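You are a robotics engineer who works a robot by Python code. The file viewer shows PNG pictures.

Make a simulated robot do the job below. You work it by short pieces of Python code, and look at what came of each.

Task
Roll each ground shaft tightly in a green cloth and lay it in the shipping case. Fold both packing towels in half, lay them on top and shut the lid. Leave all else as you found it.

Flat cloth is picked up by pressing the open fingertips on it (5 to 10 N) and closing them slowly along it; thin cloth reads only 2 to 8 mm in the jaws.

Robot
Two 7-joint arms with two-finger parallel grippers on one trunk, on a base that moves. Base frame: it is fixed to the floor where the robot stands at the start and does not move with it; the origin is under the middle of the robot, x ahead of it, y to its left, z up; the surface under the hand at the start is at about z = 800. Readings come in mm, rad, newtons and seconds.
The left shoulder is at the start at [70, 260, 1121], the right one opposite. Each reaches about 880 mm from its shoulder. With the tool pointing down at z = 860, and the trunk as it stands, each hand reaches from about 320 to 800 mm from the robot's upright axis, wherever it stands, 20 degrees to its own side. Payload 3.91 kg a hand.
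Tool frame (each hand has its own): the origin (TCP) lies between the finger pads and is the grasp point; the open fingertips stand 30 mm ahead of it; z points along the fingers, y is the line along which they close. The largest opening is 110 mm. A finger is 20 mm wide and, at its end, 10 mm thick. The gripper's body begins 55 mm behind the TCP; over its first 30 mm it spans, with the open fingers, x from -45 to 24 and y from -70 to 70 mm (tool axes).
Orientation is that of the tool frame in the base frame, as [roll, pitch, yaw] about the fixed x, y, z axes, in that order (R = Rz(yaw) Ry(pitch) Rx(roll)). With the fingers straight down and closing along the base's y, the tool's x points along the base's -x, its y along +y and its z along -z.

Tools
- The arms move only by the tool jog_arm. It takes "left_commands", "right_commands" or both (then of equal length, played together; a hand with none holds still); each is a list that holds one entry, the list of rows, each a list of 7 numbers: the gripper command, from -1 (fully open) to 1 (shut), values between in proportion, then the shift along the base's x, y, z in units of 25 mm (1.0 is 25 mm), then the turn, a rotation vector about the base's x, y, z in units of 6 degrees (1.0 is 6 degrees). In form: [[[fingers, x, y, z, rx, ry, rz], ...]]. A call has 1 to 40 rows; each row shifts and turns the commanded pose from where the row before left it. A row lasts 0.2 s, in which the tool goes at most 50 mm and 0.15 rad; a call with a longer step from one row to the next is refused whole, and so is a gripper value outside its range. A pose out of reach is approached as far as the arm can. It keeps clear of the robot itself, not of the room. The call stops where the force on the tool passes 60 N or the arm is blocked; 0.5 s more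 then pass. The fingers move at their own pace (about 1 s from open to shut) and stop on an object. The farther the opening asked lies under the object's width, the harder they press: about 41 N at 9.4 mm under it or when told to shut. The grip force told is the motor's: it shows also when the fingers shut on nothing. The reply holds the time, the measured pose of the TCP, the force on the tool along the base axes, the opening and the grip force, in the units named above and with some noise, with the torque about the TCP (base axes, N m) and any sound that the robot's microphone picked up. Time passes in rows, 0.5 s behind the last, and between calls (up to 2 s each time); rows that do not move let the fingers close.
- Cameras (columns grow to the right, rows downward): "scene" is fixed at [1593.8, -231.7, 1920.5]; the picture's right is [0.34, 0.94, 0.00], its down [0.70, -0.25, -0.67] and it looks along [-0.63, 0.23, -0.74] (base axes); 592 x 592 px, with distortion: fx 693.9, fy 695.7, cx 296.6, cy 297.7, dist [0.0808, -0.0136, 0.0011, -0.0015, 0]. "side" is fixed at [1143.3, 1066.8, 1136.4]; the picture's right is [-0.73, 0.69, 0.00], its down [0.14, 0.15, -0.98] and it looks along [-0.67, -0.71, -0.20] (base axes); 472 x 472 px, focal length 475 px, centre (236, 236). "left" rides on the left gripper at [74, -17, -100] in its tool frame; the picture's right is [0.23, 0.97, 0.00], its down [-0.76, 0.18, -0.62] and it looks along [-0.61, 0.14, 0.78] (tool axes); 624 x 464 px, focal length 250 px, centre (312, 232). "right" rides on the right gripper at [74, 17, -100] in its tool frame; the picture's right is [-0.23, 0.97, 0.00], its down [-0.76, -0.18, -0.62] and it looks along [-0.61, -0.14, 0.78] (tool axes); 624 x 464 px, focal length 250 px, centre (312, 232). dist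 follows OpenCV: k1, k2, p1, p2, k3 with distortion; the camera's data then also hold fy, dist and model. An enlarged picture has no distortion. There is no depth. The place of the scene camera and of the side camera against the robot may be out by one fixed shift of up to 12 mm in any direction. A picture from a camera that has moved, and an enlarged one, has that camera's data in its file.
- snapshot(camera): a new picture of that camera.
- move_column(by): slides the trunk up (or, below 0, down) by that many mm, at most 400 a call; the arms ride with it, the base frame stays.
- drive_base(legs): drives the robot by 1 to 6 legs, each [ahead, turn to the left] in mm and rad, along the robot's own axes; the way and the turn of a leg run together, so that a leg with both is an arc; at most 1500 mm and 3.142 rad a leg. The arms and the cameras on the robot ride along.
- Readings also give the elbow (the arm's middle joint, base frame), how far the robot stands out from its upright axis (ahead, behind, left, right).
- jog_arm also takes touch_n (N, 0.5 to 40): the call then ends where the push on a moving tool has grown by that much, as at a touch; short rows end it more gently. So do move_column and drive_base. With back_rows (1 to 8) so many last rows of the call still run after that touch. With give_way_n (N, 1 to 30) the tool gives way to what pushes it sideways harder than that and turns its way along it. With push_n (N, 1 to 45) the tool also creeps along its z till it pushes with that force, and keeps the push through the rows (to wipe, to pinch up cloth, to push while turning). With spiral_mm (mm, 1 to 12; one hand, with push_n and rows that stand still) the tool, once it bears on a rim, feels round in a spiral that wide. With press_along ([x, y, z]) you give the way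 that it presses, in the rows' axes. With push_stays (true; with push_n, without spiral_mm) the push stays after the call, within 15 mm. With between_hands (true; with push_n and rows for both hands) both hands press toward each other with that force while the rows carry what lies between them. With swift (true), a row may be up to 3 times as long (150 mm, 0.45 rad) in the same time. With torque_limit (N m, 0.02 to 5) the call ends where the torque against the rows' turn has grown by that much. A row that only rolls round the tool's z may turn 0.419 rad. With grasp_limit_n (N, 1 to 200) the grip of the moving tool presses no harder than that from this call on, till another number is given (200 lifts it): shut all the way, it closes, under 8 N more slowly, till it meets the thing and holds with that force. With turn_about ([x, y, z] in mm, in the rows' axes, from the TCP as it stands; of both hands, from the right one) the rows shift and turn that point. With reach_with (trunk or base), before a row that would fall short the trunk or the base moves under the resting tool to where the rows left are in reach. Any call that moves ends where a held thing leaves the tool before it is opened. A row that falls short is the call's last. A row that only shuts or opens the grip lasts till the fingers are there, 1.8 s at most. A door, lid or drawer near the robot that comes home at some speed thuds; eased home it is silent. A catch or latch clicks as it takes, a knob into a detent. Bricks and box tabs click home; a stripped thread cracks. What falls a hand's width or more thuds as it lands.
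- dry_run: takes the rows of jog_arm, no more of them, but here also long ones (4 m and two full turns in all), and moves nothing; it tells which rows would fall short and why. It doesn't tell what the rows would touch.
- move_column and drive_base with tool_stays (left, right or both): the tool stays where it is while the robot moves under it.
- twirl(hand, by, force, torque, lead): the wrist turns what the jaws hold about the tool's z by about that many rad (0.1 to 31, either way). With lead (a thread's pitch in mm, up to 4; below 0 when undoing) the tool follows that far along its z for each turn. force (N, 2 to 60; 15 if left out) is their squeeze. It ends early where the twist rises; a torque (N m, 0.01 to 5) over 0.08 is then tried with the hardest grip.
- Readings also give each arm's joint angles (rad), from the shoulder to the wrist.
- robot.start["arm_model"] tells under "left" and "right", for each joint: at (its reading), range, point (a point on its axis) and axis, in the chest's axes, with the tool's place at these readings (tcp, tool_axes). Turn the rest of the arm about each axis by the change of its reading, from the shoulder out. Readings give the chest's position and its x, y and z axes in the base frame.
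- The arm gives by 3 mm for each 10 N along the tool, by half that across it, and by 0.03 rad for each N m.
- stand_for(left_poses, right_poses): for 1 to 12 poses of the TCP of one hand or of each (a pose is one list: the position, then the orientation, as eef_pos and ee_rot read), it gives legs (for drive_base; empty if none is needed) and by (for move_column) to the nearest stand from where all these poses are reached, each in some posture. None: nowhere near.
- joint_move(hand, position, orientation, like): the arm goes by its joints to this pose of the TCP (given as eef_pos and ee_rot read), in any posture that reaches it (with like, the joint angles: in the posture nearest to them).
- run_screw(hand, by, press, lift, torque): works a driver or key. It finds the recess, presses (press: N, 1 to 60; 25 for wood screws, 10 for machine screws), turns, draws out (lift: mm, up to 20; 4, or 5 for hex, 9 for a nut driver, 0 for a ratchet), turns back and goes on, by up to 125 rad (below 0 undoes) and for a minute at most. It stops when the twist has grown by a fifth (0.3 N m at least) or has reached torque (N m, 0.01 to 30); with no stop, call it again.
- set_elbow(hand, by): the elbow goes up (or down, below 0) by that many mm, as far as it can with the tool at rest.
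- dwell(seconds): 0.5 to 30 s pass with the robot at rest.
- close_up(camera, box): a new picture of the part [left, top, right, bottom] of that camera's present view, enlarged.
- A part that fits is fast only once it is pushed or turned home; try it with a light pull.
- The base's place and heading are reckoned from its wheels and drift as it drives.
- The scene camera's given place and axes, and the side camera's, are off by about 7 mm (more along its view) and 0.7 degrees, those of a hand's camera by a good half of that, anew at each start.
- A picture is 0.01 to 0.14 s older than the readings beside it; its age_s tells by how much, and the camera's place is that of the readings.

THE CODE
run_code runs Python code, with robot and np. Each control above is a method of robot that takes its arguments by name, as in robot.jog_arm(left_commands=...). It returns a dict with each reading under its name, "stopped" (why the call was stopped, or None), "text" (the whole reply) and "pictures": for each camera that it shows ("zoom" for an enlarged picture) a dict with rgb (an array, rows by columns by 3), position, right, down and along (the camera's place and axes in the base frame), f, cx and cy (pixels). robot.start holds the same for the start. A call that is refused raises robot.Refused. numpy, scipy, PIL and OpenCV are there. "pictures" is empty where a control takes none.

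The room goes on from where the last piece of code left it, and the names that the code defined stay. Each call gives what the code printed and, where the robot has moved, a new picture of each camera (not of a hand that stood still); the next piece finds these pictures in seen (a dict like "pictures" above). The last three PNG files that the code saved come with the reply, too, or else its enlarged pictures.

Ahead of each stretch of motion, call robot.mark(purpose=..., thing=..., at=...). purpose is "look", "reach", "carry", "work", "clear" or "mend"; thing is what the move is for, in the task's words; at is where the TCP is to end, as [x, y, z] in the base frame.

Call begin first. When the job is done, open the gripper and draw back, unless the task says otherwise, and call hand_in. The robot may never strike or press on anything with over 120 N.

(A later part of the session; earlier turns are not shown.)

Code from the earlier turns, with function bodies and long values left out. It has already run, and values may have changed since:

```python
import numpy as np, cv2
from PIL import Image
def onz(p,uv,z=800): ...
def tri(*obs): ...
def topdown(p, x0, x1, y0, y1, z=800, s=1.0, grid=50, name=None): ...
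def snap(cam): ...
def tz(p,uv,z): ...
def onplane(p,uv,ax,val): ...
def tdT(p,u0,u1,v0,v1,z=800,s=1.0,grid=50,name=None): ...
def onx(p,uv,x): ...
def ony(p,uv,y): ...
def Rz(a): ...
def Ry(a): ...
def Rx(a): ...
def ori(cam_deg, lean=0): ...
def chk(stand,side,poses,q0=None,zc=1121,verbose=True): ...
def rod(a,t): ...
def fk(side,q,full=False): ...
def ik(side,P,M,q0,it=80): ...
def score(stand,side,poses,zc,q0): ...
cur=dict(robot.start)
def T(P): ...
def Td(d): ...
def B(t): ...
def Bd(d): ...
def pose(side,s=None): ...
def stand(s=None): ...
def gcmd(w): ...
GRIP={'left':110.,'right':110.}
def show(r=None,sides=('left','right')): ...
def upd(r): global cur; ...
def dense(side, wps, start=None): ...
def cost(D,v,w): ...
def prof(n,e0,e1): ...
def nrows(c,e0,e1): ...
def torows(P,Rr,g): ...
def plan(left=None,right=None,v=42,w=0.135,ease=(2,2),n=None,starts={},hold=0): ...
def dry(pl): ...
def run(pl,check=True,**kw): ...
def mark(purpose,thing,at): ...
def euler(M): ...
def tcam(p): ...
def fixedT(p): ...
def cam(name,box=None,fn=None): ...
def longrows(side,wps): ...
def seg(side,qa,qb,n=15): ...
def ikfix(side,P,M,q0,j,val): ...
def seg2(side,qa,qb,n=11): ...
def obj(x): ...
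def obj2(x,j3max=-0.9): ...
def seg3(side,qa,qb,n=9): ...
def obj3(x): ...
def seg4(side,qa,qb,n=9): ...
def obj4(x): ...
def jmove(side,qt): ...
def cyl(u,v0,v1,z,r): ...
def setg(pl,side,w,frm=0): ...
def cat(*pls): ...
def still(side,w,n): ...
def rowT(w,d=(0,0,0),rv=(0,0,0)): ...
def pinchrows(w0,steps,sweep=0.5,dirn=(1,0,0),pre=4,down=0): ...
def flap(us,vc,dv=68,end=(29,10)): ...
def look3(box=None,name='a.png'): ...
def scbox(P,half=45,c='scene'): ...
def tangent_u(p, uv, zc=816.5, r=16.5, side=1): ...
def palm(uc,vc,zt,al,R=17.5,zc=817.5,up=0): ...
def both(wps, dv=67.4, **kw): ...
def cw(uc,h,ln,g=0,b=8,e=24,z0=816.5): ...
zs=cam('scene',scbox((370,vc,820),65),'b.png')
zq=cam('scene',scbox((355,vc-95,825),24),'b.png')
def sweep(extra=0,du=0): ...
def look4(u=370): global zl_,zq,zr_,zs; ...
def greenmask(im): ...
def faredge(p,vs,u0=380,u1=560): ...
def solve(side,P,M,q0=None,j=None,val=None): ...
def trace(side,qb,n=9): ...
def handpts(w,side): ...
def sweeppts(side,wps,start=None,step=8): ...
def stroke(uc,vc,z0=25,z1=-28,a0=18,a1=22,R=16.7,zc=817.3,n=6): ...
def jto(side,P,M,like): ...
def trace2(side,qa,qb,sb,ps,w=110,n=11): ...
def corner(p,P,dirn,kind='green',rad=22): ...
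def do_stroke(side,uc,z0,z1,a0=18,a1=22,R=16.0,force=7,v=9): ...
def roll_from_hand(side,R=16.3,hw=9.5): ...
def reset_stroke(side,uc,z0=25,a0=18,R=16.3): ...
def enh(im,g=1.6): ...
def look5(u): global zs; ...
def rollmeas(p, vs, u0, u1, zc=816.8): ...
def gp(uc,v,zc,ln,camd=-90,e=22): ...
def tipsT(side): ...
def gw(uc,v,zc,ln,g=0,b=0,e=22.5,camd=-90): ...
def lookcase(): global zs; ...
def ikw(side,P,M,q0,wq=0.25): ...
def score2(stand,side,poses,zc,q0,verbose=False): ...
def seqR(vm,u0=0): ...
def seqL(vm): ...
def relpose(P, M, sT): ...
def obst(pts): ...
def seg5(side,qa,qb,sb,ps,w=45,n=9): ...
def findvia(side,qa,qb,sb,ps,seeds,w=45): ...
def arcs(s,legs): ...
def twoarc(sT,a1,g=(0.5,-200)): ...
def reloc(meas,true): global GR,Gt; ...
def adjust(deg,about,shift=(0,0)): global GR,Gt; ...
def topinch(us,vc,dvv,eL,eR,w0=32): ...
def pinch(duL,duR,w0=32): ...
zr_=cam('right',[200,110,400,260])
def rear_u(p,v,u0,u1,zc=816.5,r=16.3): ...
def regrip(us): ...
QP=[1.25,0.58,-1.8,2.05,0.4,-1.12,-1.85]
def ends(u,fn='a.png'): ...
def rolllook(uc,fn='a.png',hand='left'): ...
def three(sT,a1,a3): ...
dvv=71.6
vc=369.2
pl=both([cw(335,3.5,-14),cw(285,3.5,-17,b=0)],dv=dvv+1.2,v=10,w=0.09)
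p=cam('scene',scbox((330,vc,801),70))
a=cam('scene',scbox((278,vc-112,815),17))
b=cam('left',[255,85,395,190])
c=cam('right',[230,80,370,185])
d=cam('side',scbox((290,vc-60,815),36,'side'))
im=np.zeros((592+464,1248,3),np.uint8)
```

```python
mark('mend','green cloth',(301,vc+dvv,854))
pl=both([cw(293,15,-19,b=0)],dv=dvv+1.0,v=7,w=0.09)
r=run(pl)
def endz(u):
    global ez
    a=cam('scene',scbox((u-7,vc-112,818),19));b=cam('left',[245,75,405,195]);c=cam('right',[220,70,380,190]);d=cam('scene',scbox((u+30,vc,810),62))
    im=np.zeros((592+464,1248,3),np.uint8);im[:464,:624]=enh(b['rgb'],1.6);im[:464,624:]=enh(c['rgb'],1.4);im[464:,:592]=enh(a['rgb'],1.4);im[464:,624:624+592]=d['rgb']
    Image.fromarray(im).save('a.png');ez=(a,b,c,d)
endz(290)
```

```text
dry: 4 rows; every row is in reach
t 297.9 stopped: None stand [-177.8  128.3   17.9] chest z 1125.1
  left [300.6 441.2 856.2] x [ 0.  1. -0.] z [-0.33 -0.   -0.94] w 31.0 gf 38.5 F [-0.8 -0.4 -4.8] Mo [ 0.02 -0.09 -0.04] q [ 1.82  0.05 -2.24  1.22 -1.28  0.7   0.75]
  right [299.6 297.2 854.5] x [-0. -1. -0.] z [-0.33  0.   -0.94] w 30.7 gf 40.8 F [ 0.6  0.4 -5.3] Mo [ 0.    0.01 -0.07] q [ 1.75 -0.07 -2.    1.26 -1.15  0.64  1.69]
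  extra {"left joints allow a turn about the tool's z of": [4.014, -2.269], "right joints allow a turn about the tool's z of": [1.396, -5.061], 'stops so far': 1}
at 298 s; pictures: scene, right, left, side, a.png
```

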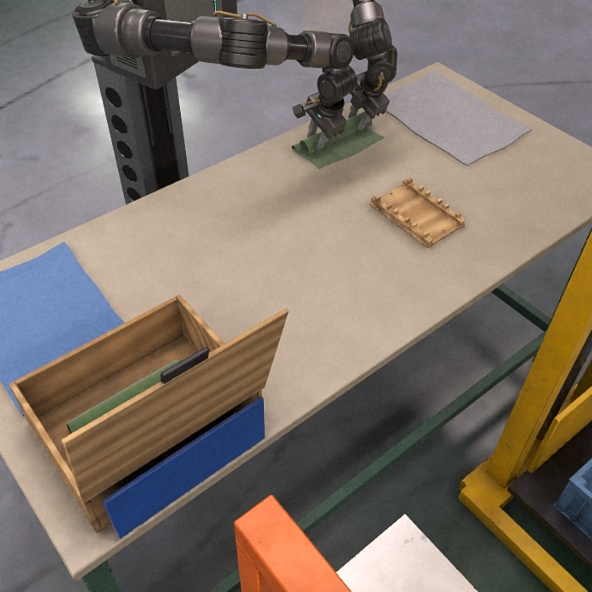

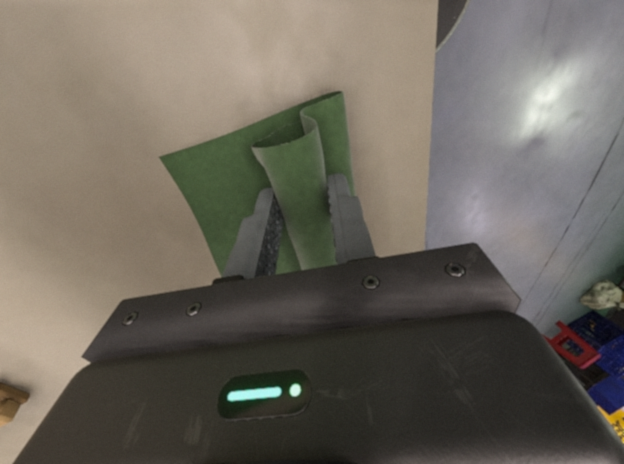

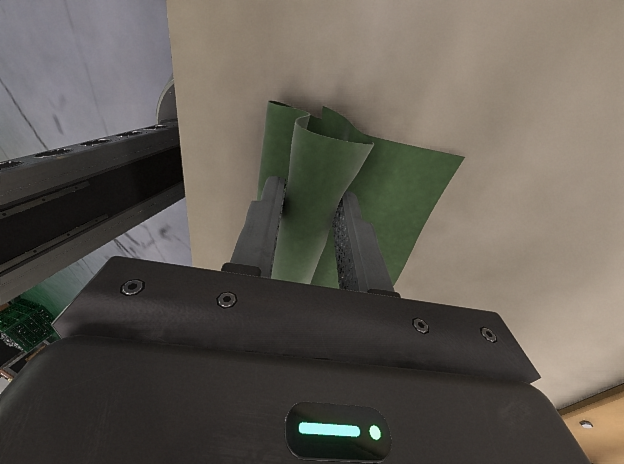

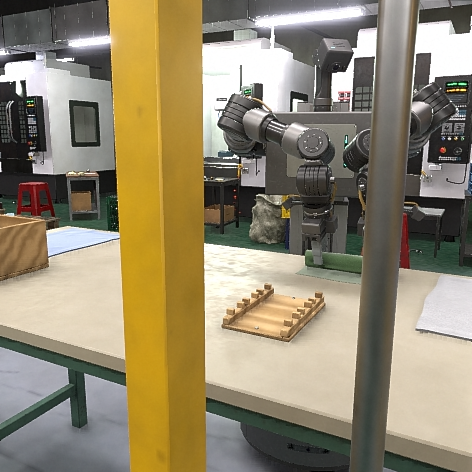

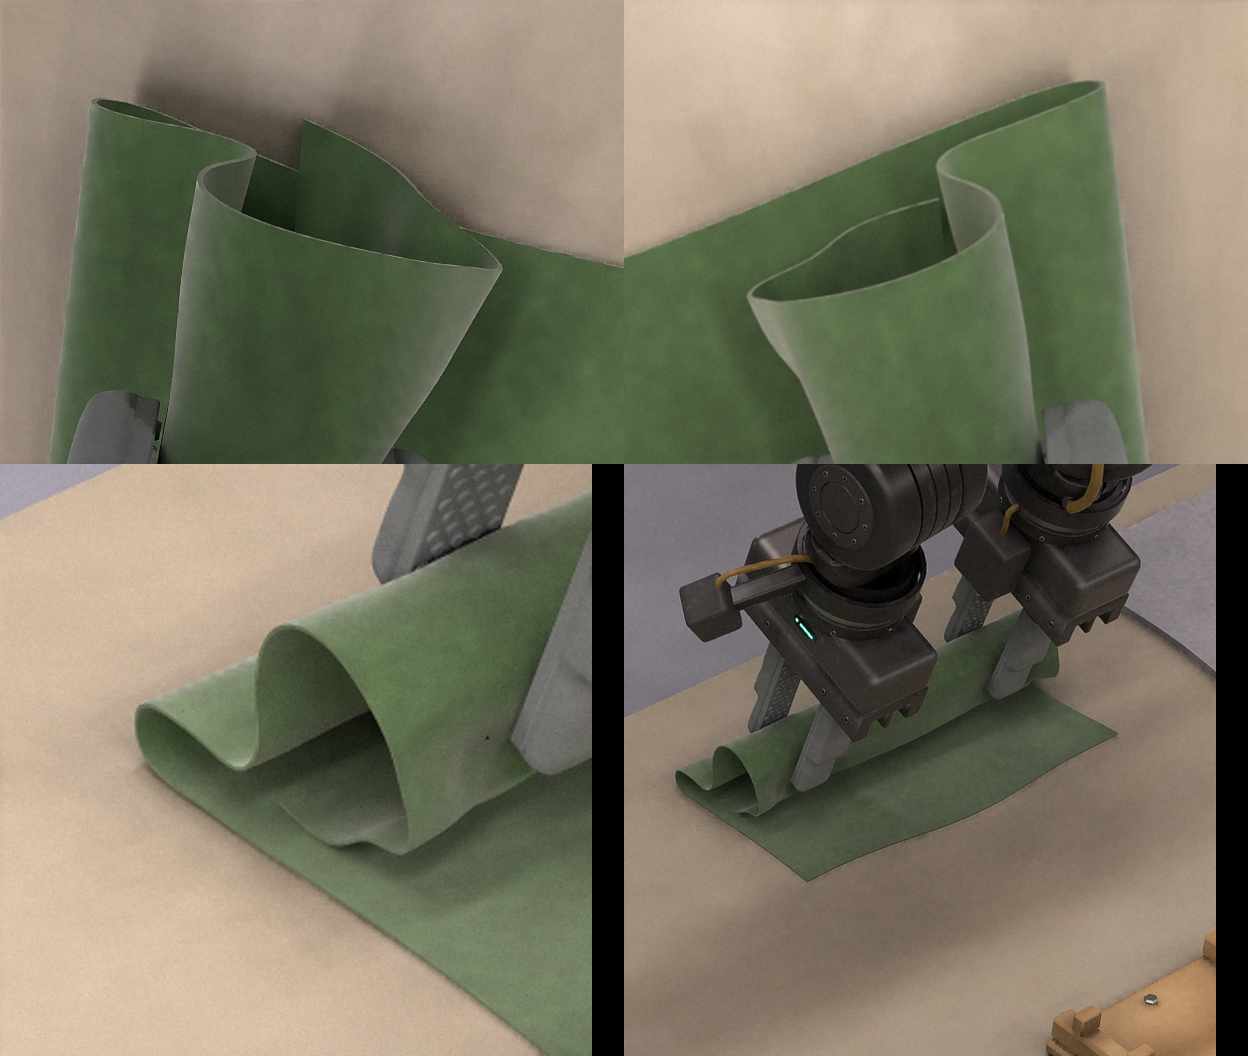

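```python
mark('work','green cloth',(272,vc+dvv,853))
pl=both([cw(265,13,-19,b=0)],dv=dvv+0.4,v=8,w=0.09)
r=run(pl)
endz(265)
print('far',corner(ez[3],(350,254,801),(1,-1),rad=40),corner(ez[3],(350,484,801),(1,1),rad=40))
```

```text
dry: 6 rows; every row is in reach
t 300.4 stopped: None stand [-177.8  128.3   17.9] chest z 1125.8
  left [272.8 440.9 852.6] x [-0.  1.  0.] z [-0.33  0.   -0.94] w 30.7 gf 38.6 F [ 0.4 -1.2 -4.1] Mo [-0.03 -0.01 -0.04] q [ 1.83  0.12 -2.2   1.4  -1.25  0.62  0.87]
  right [272.9 296.9 851.8] x [ 0. -1. -0.] z [-0.33  0.   -0.94] w 30.7 gf 40.6 F [ 0.1  1.1 -5.6] Mo [0. 0. 0.] q [ 1.74 -0.05 -1.95  1.38 -1.15  0.56  1.77]
  extra {"left joints allow a turn about the tool's z of": [4.014, -2.094], "right joints allow a turn about the tool's z of": [1.222, -5.236], 'stops so far': 1}
far [356.625 254.625] [360.375 483.125]
at 301 s; pictures: scene, right, left, side, a.png
```

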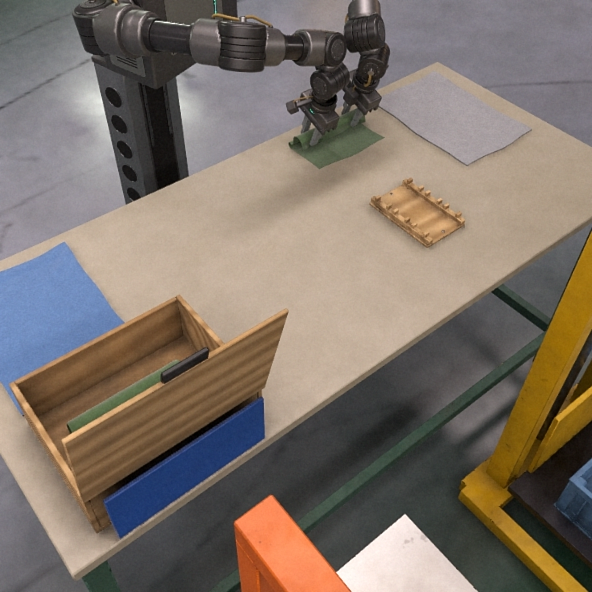

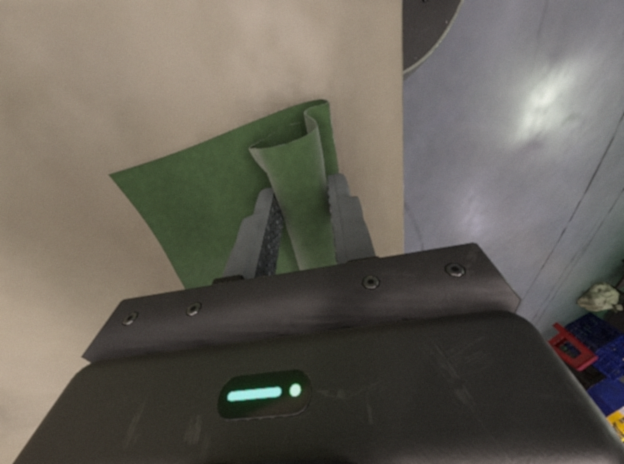

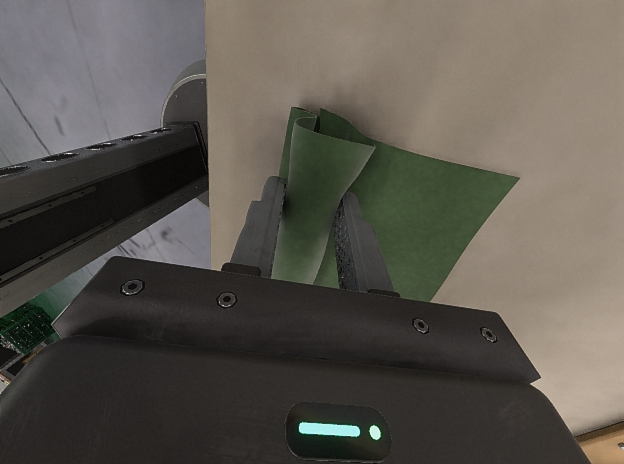

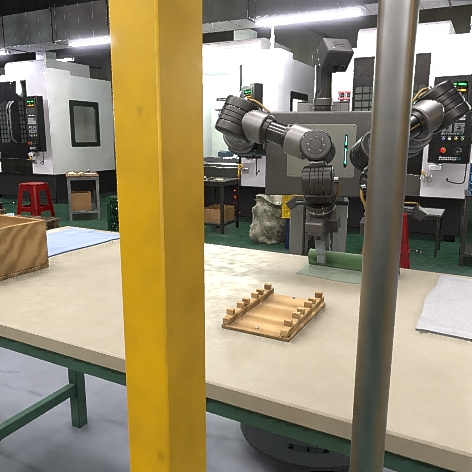

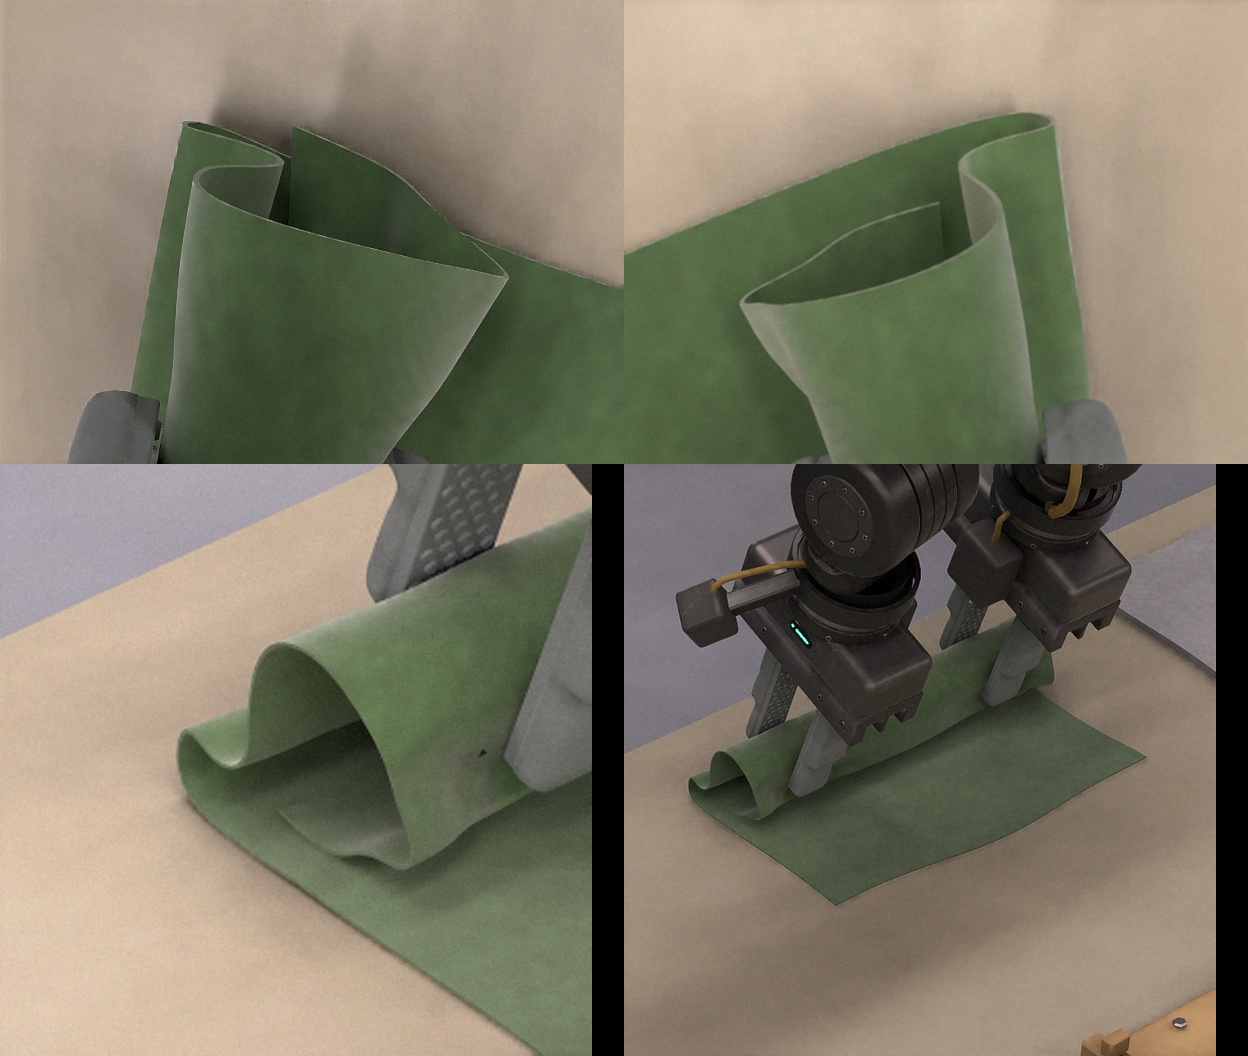

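```python
mark('work','green cloth',(234,vc+dvv,847))
pl=both([cw(242,12,-19),cw(226,7,-19,b=0)],dv=dvv+0.2,v=8,w=0.09)
r=run(pl)
endz(226)
print('far',corner(ez[3],(340,254,801),(1,-1),rad=40),corner(ez[3],(340,484,801),(1,1),rad=40))
```

```text
dry: 7 rows; every row is in reach
t 302.9 stopped: None stand [-177.8  128.3   17.9] chest z 1125.4
  left [233.7 441.5 846.2] x [-0.  1.  0.] z [-0.32 -0.   -0.95] w 30.7 gf 38.5 F [ 1.  -0.4 -4.3] Mo [-0.09 -0.04  0.04] q [ 1.83  0.22 -2.14  1.61 -1.24  0.52  1.  ]
  right [234.3 297.4 846.5] x [ 0. -1.  0.] z [-0.32 -0.   -0.95] w 30.7 gf 40.4 F [-0.7  0.8 -5.7] Mo [-0.01  0.    0.05] q [ 1.72 -0.04 -1.91  1.51 -1.13  0.49  1.91]
  extra {"left joints allow a turn about the tool's z of": [4.189, -1.92], "right joints allow a turn about the tool's z of": [1.222, -5.236], 'stops so far': 1}
far [356.125 254.875] [360.125 482.875]
at 303 s; pictures: scene, right, left, side, a.png
```

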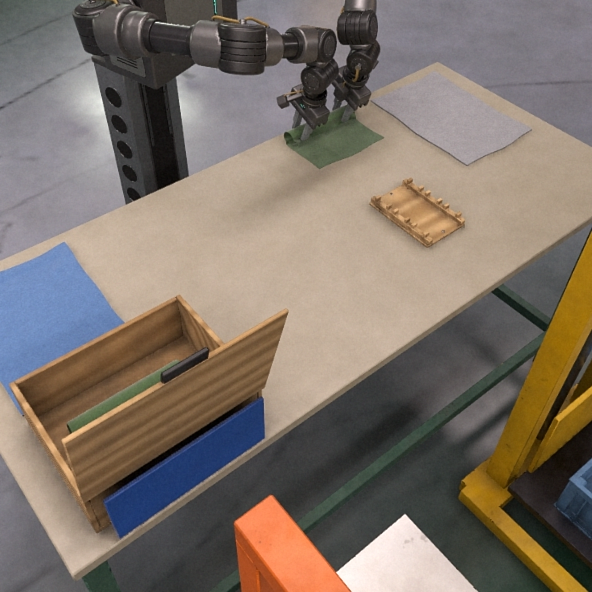

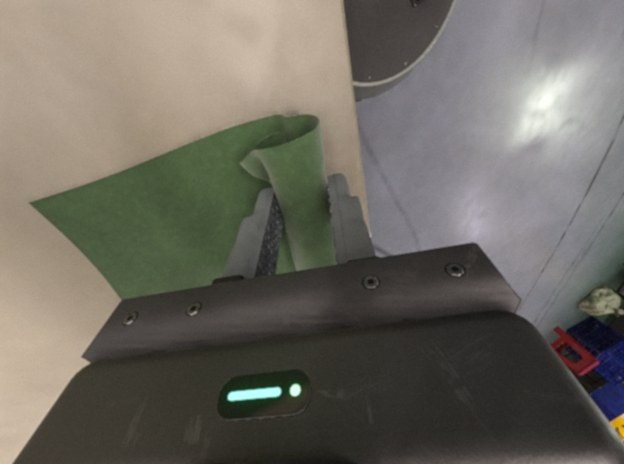

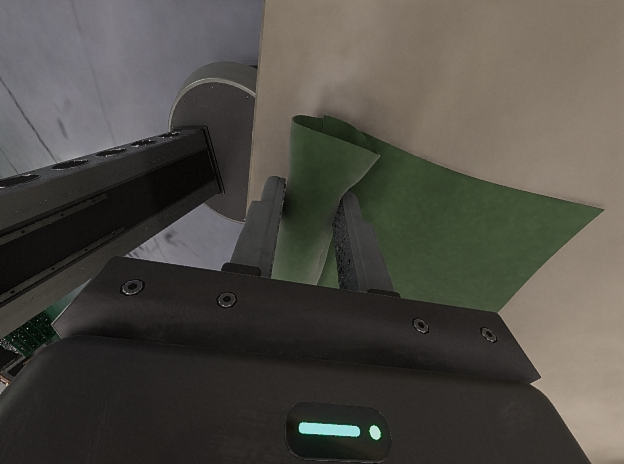

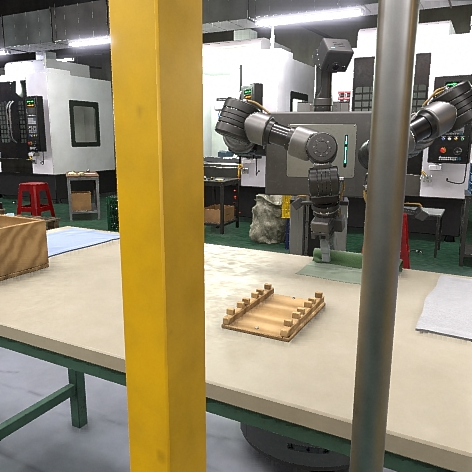

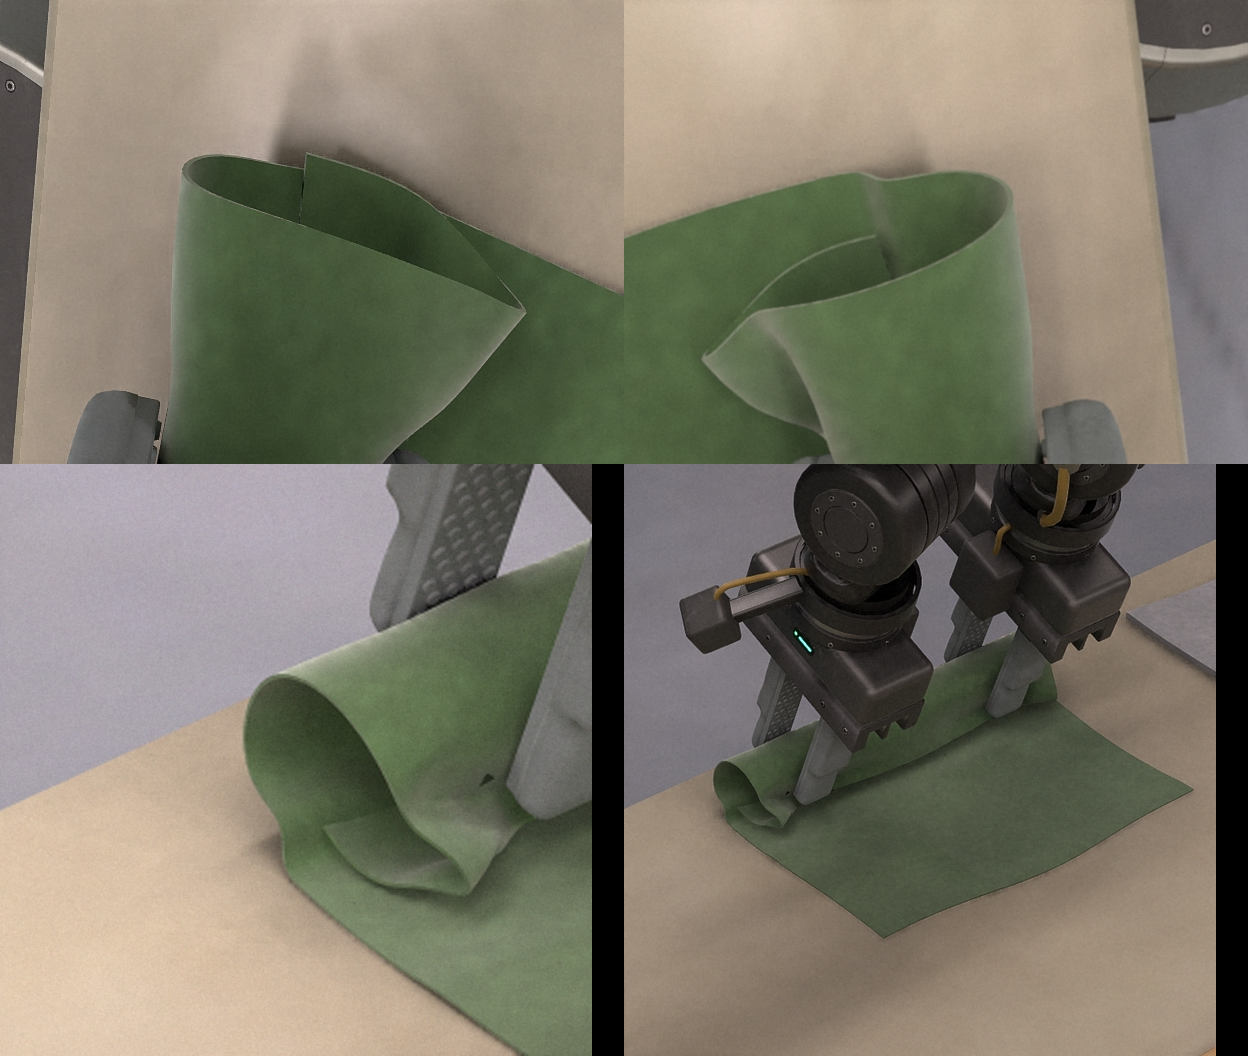

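```python
print('tail R',tri((ez[2],(875-624,236)),(ez[0],(323,826-464))))
print('bulge R',tri((ez[2],(703-624,357)),(ez[0],(470,892-464))))
print('tail L',onz(ez[1],(307,153),805),onz(ez[1],(307,153),808))
d=cam('side',scbox((235,vc-50,815),36,'side'),'b.png')
pL=cam('left');pR=cam('right')
ia=topdown(pL,180,290,vc-20,vc+140,z=815,s=4,grid=10);ib=topdown(pR,180,290,vc-140,vc+20,z=815,s=4,grid=10)
Image.fromarray(enh(np.hstack([ia,ib]),1.4)).save('a.png')
```

```text
tail R (array([222.1, 260.5, 807.6]), array([0.6, 0.6]))
bulge R (array([251.7, 269.1, 807.1]), array([0.4, 0.4]))
tail L [216.78306988 484.54865297 805.        ] [217.48409586 485.22793547 808.        ]
at 303 s; pictures: b.png, a.png
```

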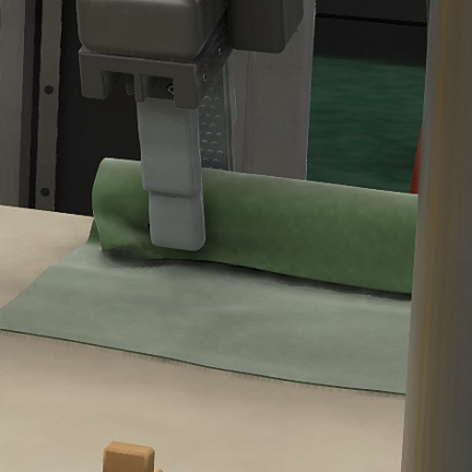

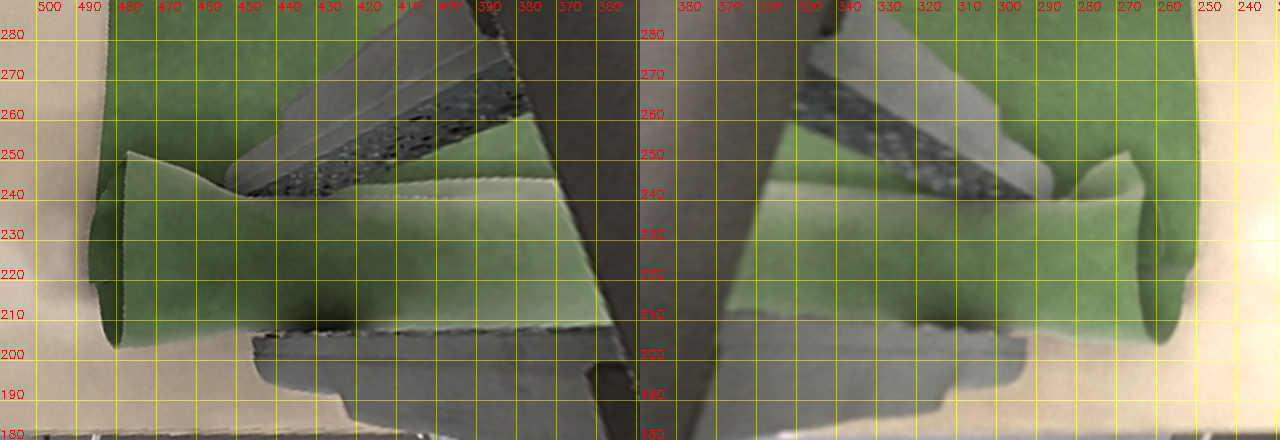

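```python
mark('carry','rolled shaft',(241,vc+dvv,839))
pl=both([cw(232.5,3,-19,b=0)],dv=dvv,v=6,w=0.09)
r=run(pl)
rows=[rowT(0,(0.3,0,-1))]*5+[rowT(0)]
r=run({'left_commands':[rows],'right_commands':[rows]},check=False,touch_n=6)
endz(233)
```

```text
dry: 3 rows; every row is in reach
t 304.5 stopped: None stand [-177.8  128.3   17.9] chest z 1125.4
  left [240.1 441.6 842.2] x [-0.  1.  0.] z [-0.32  0.   -0.95] w 30.7 gf 39.3 F [ 0.6  2.2 -4. ] Mo [ 0.05 -0.1   0.01] q [ 1.82  0.21 -2.15  1.57 -1.24  0.52  0.98]
  right [240.6 297.6 841.8] x [ 0. -1.  0.] z [-0.32 -0.   -0.95] w 30.7 gf 40.7 F [-0.6 -2.4 -5.6] Mo [-0.09  0.03  0.05] q [ 1.72 -0.05 -1.92  1.49 -1.13  0.49  1.88]
  extra {"left joints allow a turn about the tool's z of": [4.189, -2.094], "right joints allow a turn about the tool's z of": [1.222, -5.236], 'stops so far': 1}
t 306.2 stopped: stopped in row 6 (left hand): the force on the tool changed by as much as was asked; the commanded pose now lies on the row's line, as far along as the tool got stand [-177.8  128.3   17.9] chest z 1125.3
  left [241.3 441.5 841.2] x [-0.  1.  0.] z [-0.32  0.   -0.95] w 30.7 gf 38.6 F [-0.6  0.4 -2.2] Mo [ 0.02 -0.12 -0.03] q [ 1.82  0.2  -2.15  1.56 -1.24  0.52  0.97]
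  right [241.5 297.4 840.4] x [ 0. -1. -0.] z [-0.32  0.   -0.95] w 30.7 gf 41.1 F [-0.2 -0.5 -5.2] Mo [-0.04  0.03  0.03] q [ 1.72 -0.04 -1.92  1.49 -1.12  0.48  1.88]
  extra {"left joints allow a turn about the tool's z of": [4.189, -2.094], "right joints allow a turn about the tool's z of": [1.222, -5.236], 'stops so far': 1, 'stopped in row 6 (left hand)': "the force on the tool changed by as much as was asked; the commanded pose now lies on the row's line, as far along as the tool got"}
at 306 s; pictures: scene, right, left, side, a.png
```

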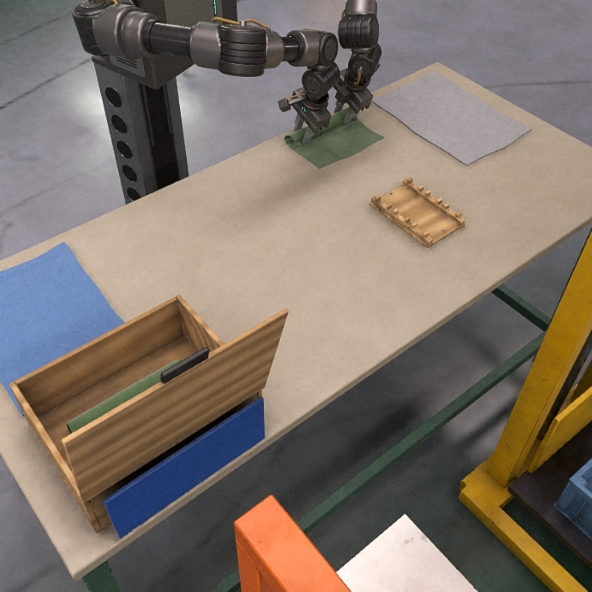

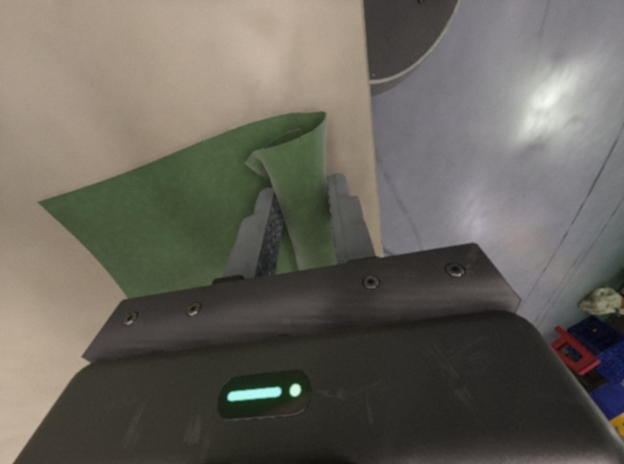

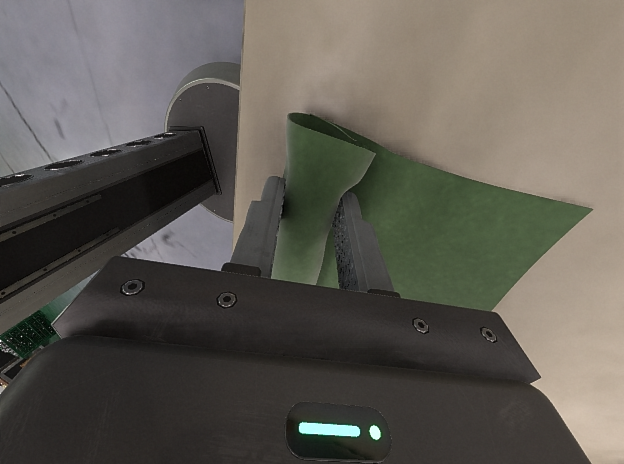

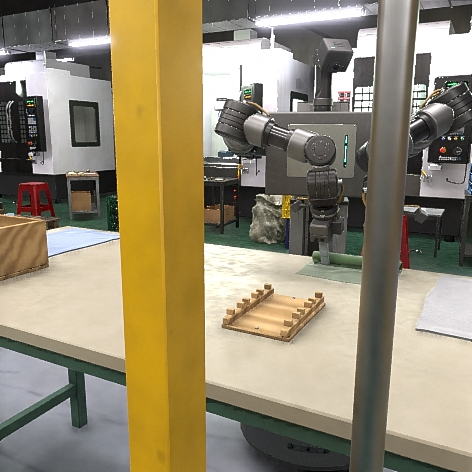

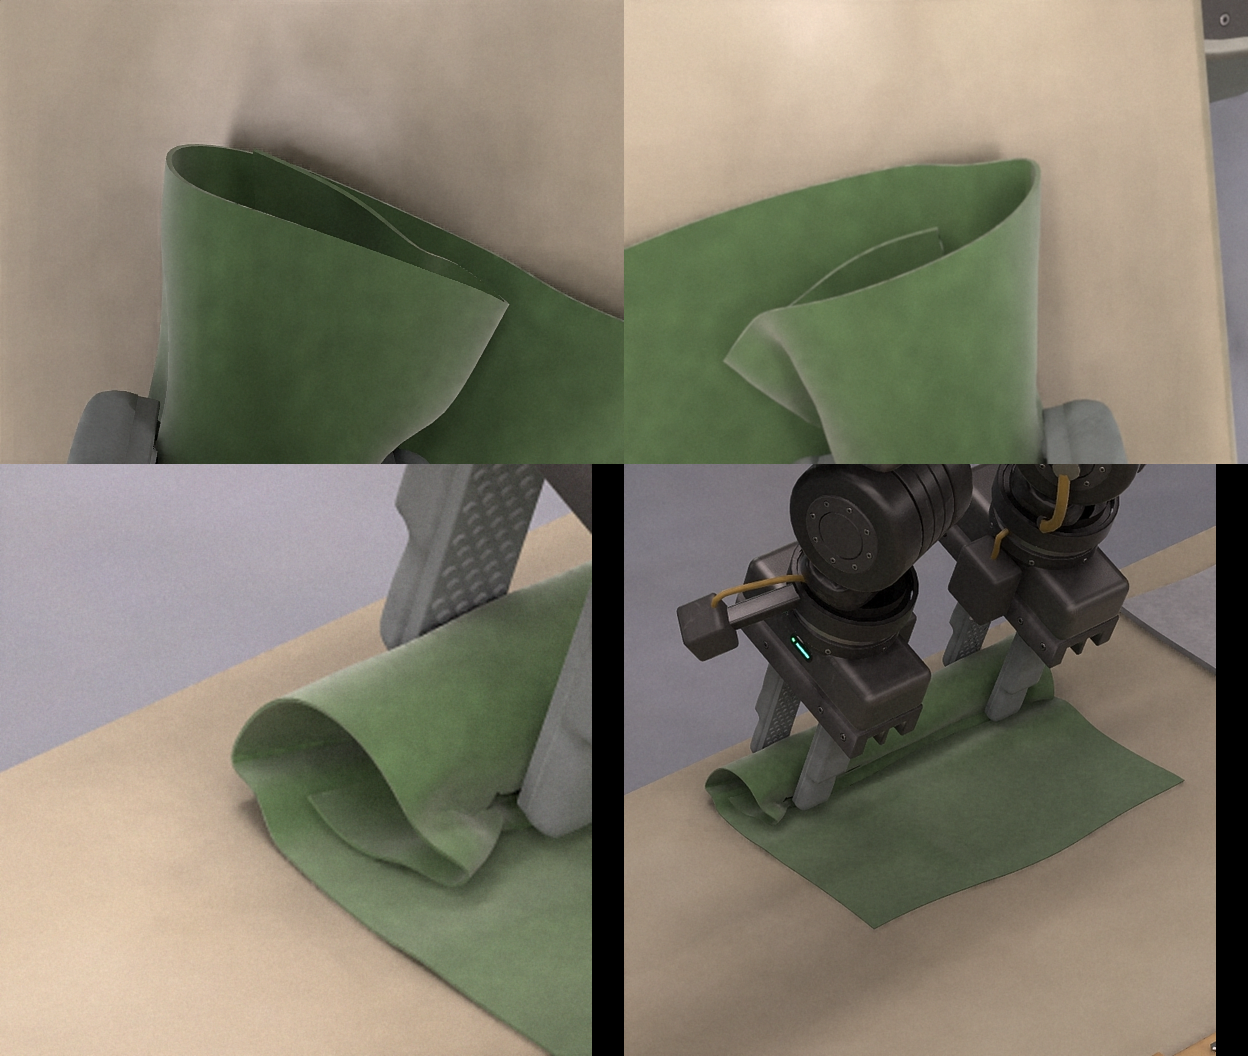

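```python
PL,ML=pose('left');PR,MR=pose('right')
rel=[rowT(35,(0,0,-1)),rowT(35),rowT(40),rowT(42)]
GRIP['left']=GRIP['right']=42
st_={'left':(PL+[0,0,-1],ML),'right':(PR+[0,0,-1],MR)}
pl=plan(left=[(PL+[14,0,42],ML,44,18),((325,438,915),ori(55,12),60,25),((373,422,924),ori(0,44),110)],
        right=[(PR+[14,0,42],MR,44,18),((325,215,925),ori(-90,-2),52,30),((443,166,935),ori(-90,10),52)],starts=st_,ease=(3,3))
for k in pl: pl[k][0]=rel+pl[k][0]
mark('clear','rolled shaft',(373,422,924))
r=run(pl)
mark('reach','rolled shaft',(246,381,924))
r=upd(robot.drive_base(legs=[[-134,0]]));show(r)
p=cam('scene',scbox((290,vc,810),65),'b.png')
s_=stand();sb=np.array([s_[0],s_[1],cur['chest position'][2]])
Ph,Mh=palm(234,vc,25,18,16.1,816.8,up=50)
ql=np.array(cur['left_joint angles'])
qh,e1,e2=solve('left',Ph,Mh,QP);print(qh.round(2),e1)
trace2('left',ql,qh,sb,s_[2],110,7)
pL=cam('left')
ia=topdown(pL,160,400,vc-160,vc+160,z=817,s=3,grid=10)
ib=topdown(p,160,400,vc-160,vc+160,z=817,s=3,grid=10)
Image.fromarray(np.vstack([ia,ib])).save('a.png')
```

```text
dry: 22 rows; every row is in reach
t 316.7 stopped: None stand [-177.8  128.3   17.9] chest z 1125.4
  left [373.4 421.7 923.1] x [ 0.72 -0.    0.7 ] z [ 0.7   0.   -0.72] w 108.7 gf 0.0 F [-0.3 -0.2  0.6] Mo [-0.    0.02 -0.01] q [ 1.97  0.33 -2.19  1.94 -0.72 -0.54 -0.39]
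  right [443.5 165.6 935.2] x [ 0. -1.  0.] z [ 0.17 -0.   -0.98] w 51.4 gf 0.0 F [-0.2  0.3 -0.1] Mo [-0.02 -0.03  0.  ] q [ 1.98  0.24 -2.08  1.54 -1.19  0.24  1.58]
  extra {"left joints allow a turn about the tool's z of": [2.618, -3.491], "right joints allow a turn about the tool's z of": [1.396, -4.712], 'stops so far': 1}
t 318.4 stopped: None stand [-306.2   92.8   18.3] chest z 1125.5
  left [242.1 382.8 924.9] x [0.72 0.   0.7 ] z [ 0.7   0.01 -0.72] w 108.7 gf 0.1 F [-0.2 -0.3  0.7] Mo [-0.    0.05  0.  ] q [ 1.97  0.34 -2.19  1.94 -0.72 -0.53 -0.4 ]
  right [312.8 126.8 935.3] x [ 0.01 -1.    0.  ] z [ 0.18 -0.   -0.98] w 51.4 gf 0.1 F [-0.1 -0.1  0.2] Mo [-0.   -0.01  0.  ] q [ 1.98  0.24 -2.08  1.54 -1.19  0.24  1.58]
  extra {'stops so far': 1}
[ 1.06  0.61 -1.64  2.11  0.56 -1.14 -2.2 ] 0.008997073315852795
    [244. 388. 924.] [ 0.7   0.01 -0.72] [ 0.01 -1.   -0.  ] lowest [258. 323. 896.] elbow [ -27.  565. 1253.]
    [243. 327. 907.] [ 0.74 -0.2  -0.64] [-0.2  -0.98  0.07] lowest [271. 386. 875.] elbow [ -22.  582. 1200.]
    [240. 289. 907.] [ 0.79 -0.31 -0.52] [-0.31 -0.95  0.1 ] lowest [279. 342. 876.] elbow [ -25.  597. 1148.]
    [239. 276. 915.] [ 0.85 -0.34 -0.4 ] [-0.33 -0.94  0.1 ] lowest [282. 327. 887.] elbow [ -36.  610. 1097.]
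    [238. 288. 921.] [ 0.91 -0.28 -0.31] [-0.27 -0.96  0.08] lowest [179. 324. 893.] elbow [ -54.  620. 1048.]
    [233. 322. 917.] [ 0.95 -0.15 -0.28] [-0.15 -0.99  0.05] lowest [171. 351. 888.] elbow [ -79.  627. 1004.]
    [218. 369. 899.] [ 0.95 -0.   -0.31] [-0. -1.  0.] lowest [152. 390. 874.] elbow [-110.  633.  964.]
at 318 s; pictures: scene, right, left, side, b.png, a.png
```

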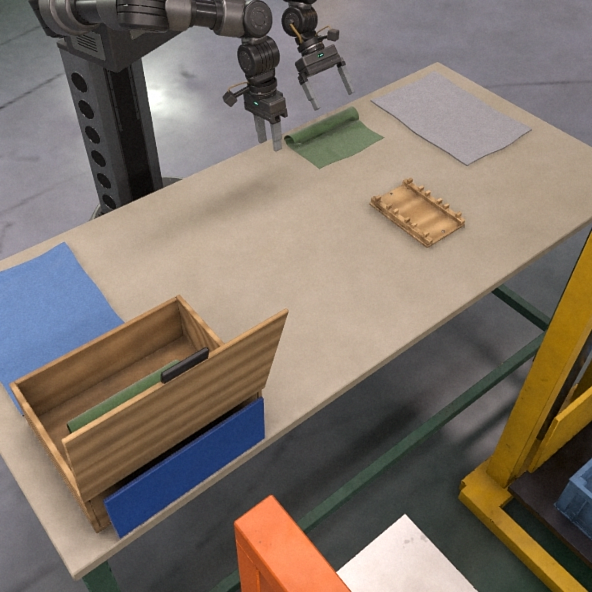

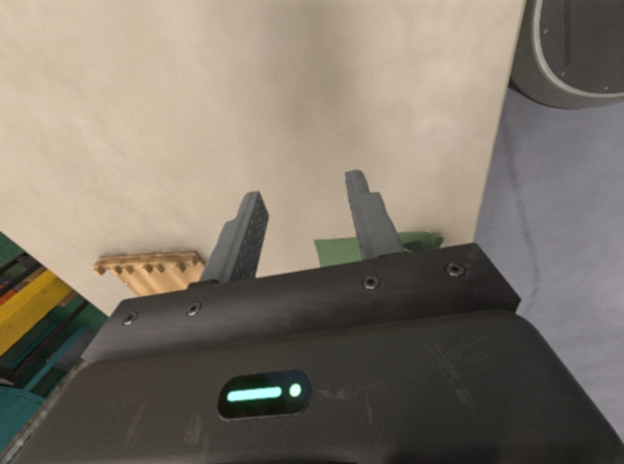

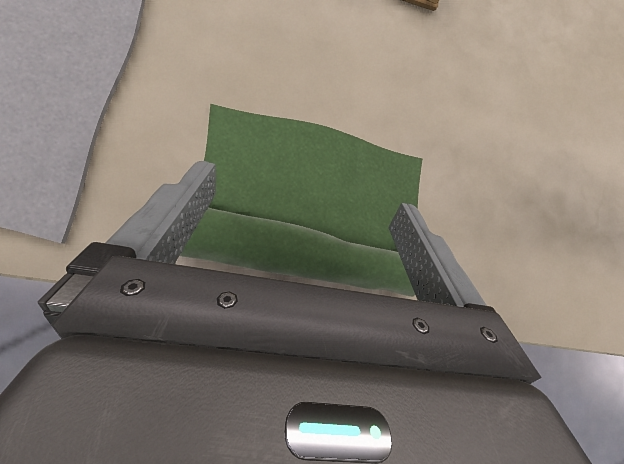

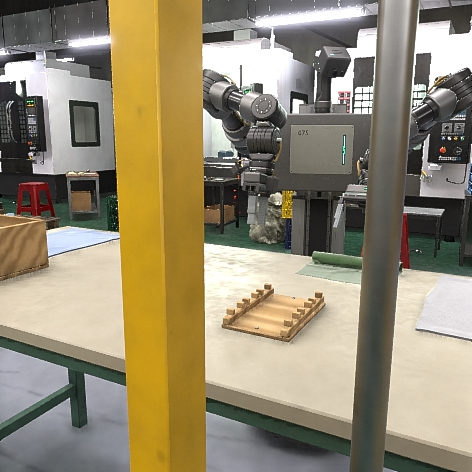

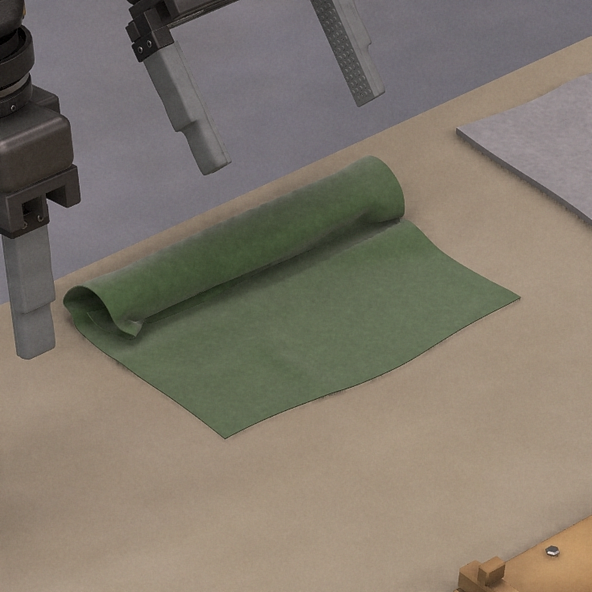

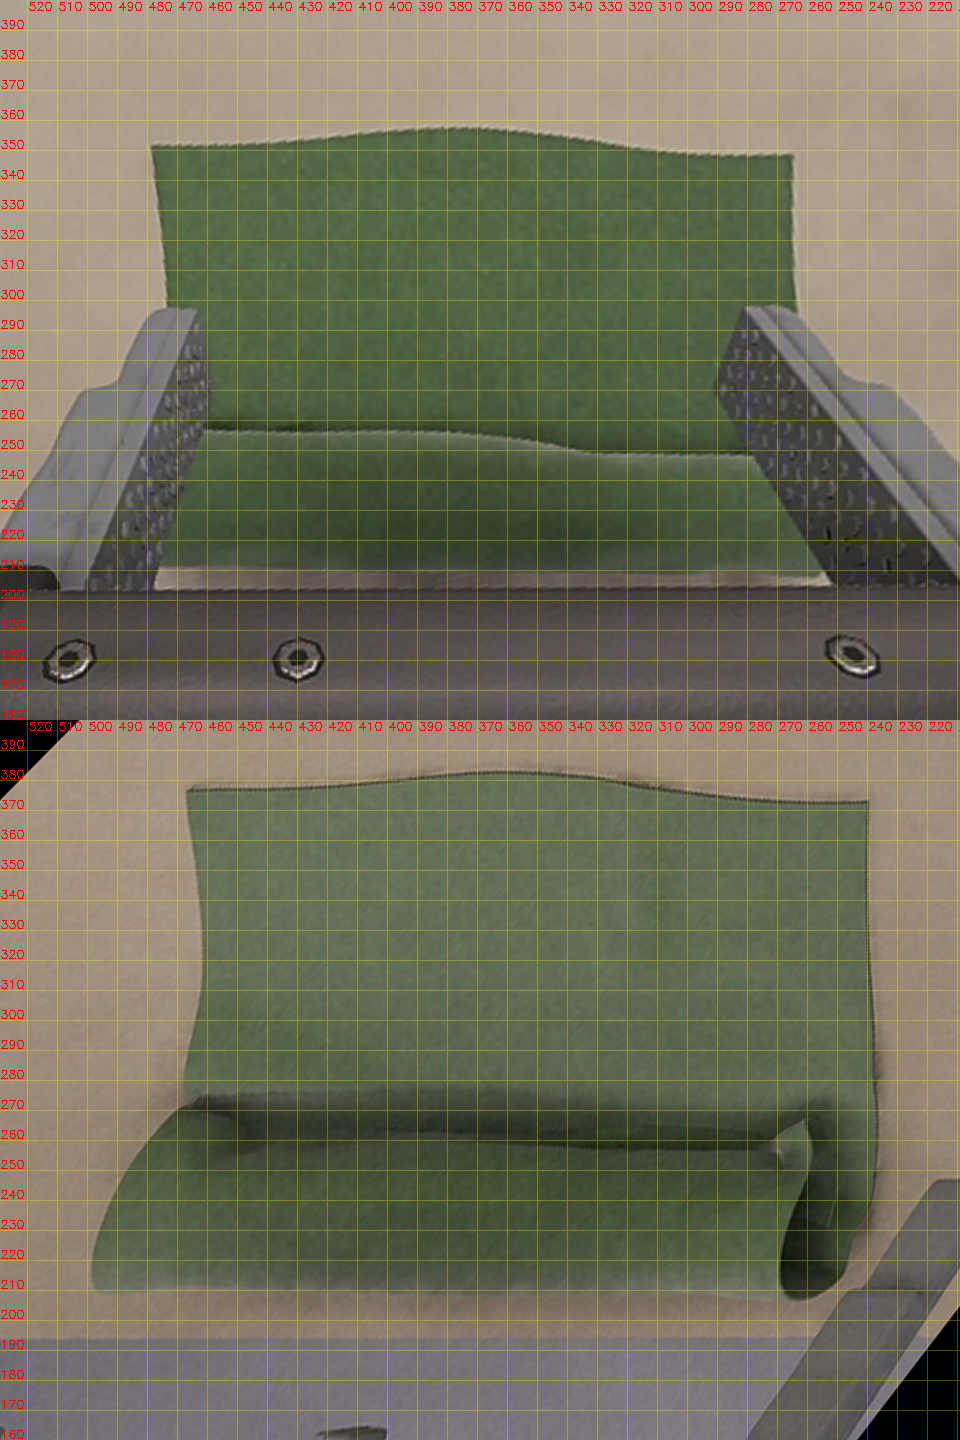

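```python
uc=232.5
Ph,Mh=palm(uc,vc,25,18,16.1,816.8,up=50)
mark('reach','rolled shaft',palm(uc,vc,25,18,16.1,816.8)[0])
r=jto('left',Ph,Mh,qh)
P0,M0=palm(uc,vc,25,18,16.1,816.8)
r=run(plan(left=[(P0+[-1,0,0.5],M0,110)],v=18,ease=(2,3)))
ue=do_stroke('left',uc,25,-27,force=8)
print(roll_from_hand('left',R=16.2))
_=ends(285)
```

```text
t 321.0 stopped: None stand [-306.1   92.7   18.3] chest z 1125.8
  left [216.8 370.  899.7] x [ 0.31 -0.    0.95] z [ 0.95 -0.   -0.31] w 108.7 gf 0.0 F [ 0.4 -0.4  0.5] Mo [-0.02  0.07  0.01] q [ 1.04  0.62 -1.6   2.11  0.52 -1.13 -2.19]
  extra {'stops so far': 1}
dry: 6 rows; every row is in reach
t 322.4 stopped: None stand [-306.1   92.7   18.3] chest z 1125.9
  left [216.4 368.6 850.5] x [ 0.31 -0.    0.95] z [ 0.95 -0.   -0.31] w 108.7 gf 0.1 F [ 0.3 -0.2  2.2] Mo [0.   0.01 0.  ] q [ 0.96  0.59 -1.66  2.02  0.71 -1.02 -2.33]
  extra {"left joints allow a turn about the tool's z of": [1.222, -6.109], 'stops so far': 1}
dry: 17 rows; every row is in reach
t 326.1 stopped: None stand [-306.1   92.7   18.3] chest z 1126.0
  left [319.5 368.3 826.8] x [ 0.38 -0.    0.93] z [ 0.93 -0.   -0.38] w 108.7 gf 0.0 F [-0.5  0.5  7.8] Mo [ 0.16  0.36 -0.13] q [ 1.02  0.45 -1.48  1.63  0.12 -0.87 -1.9 ]
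  extra {"left joints allow a turn about the tool's z of": [2.094, -3.316], 'stops so far': 1}
model end [320.4 369.2 830.6] roll at 285.6
(np.float64(276.9916781542102), np.float64(-35.413681837334984))
at 326 s; pictures: scene, left, side, a.png
```

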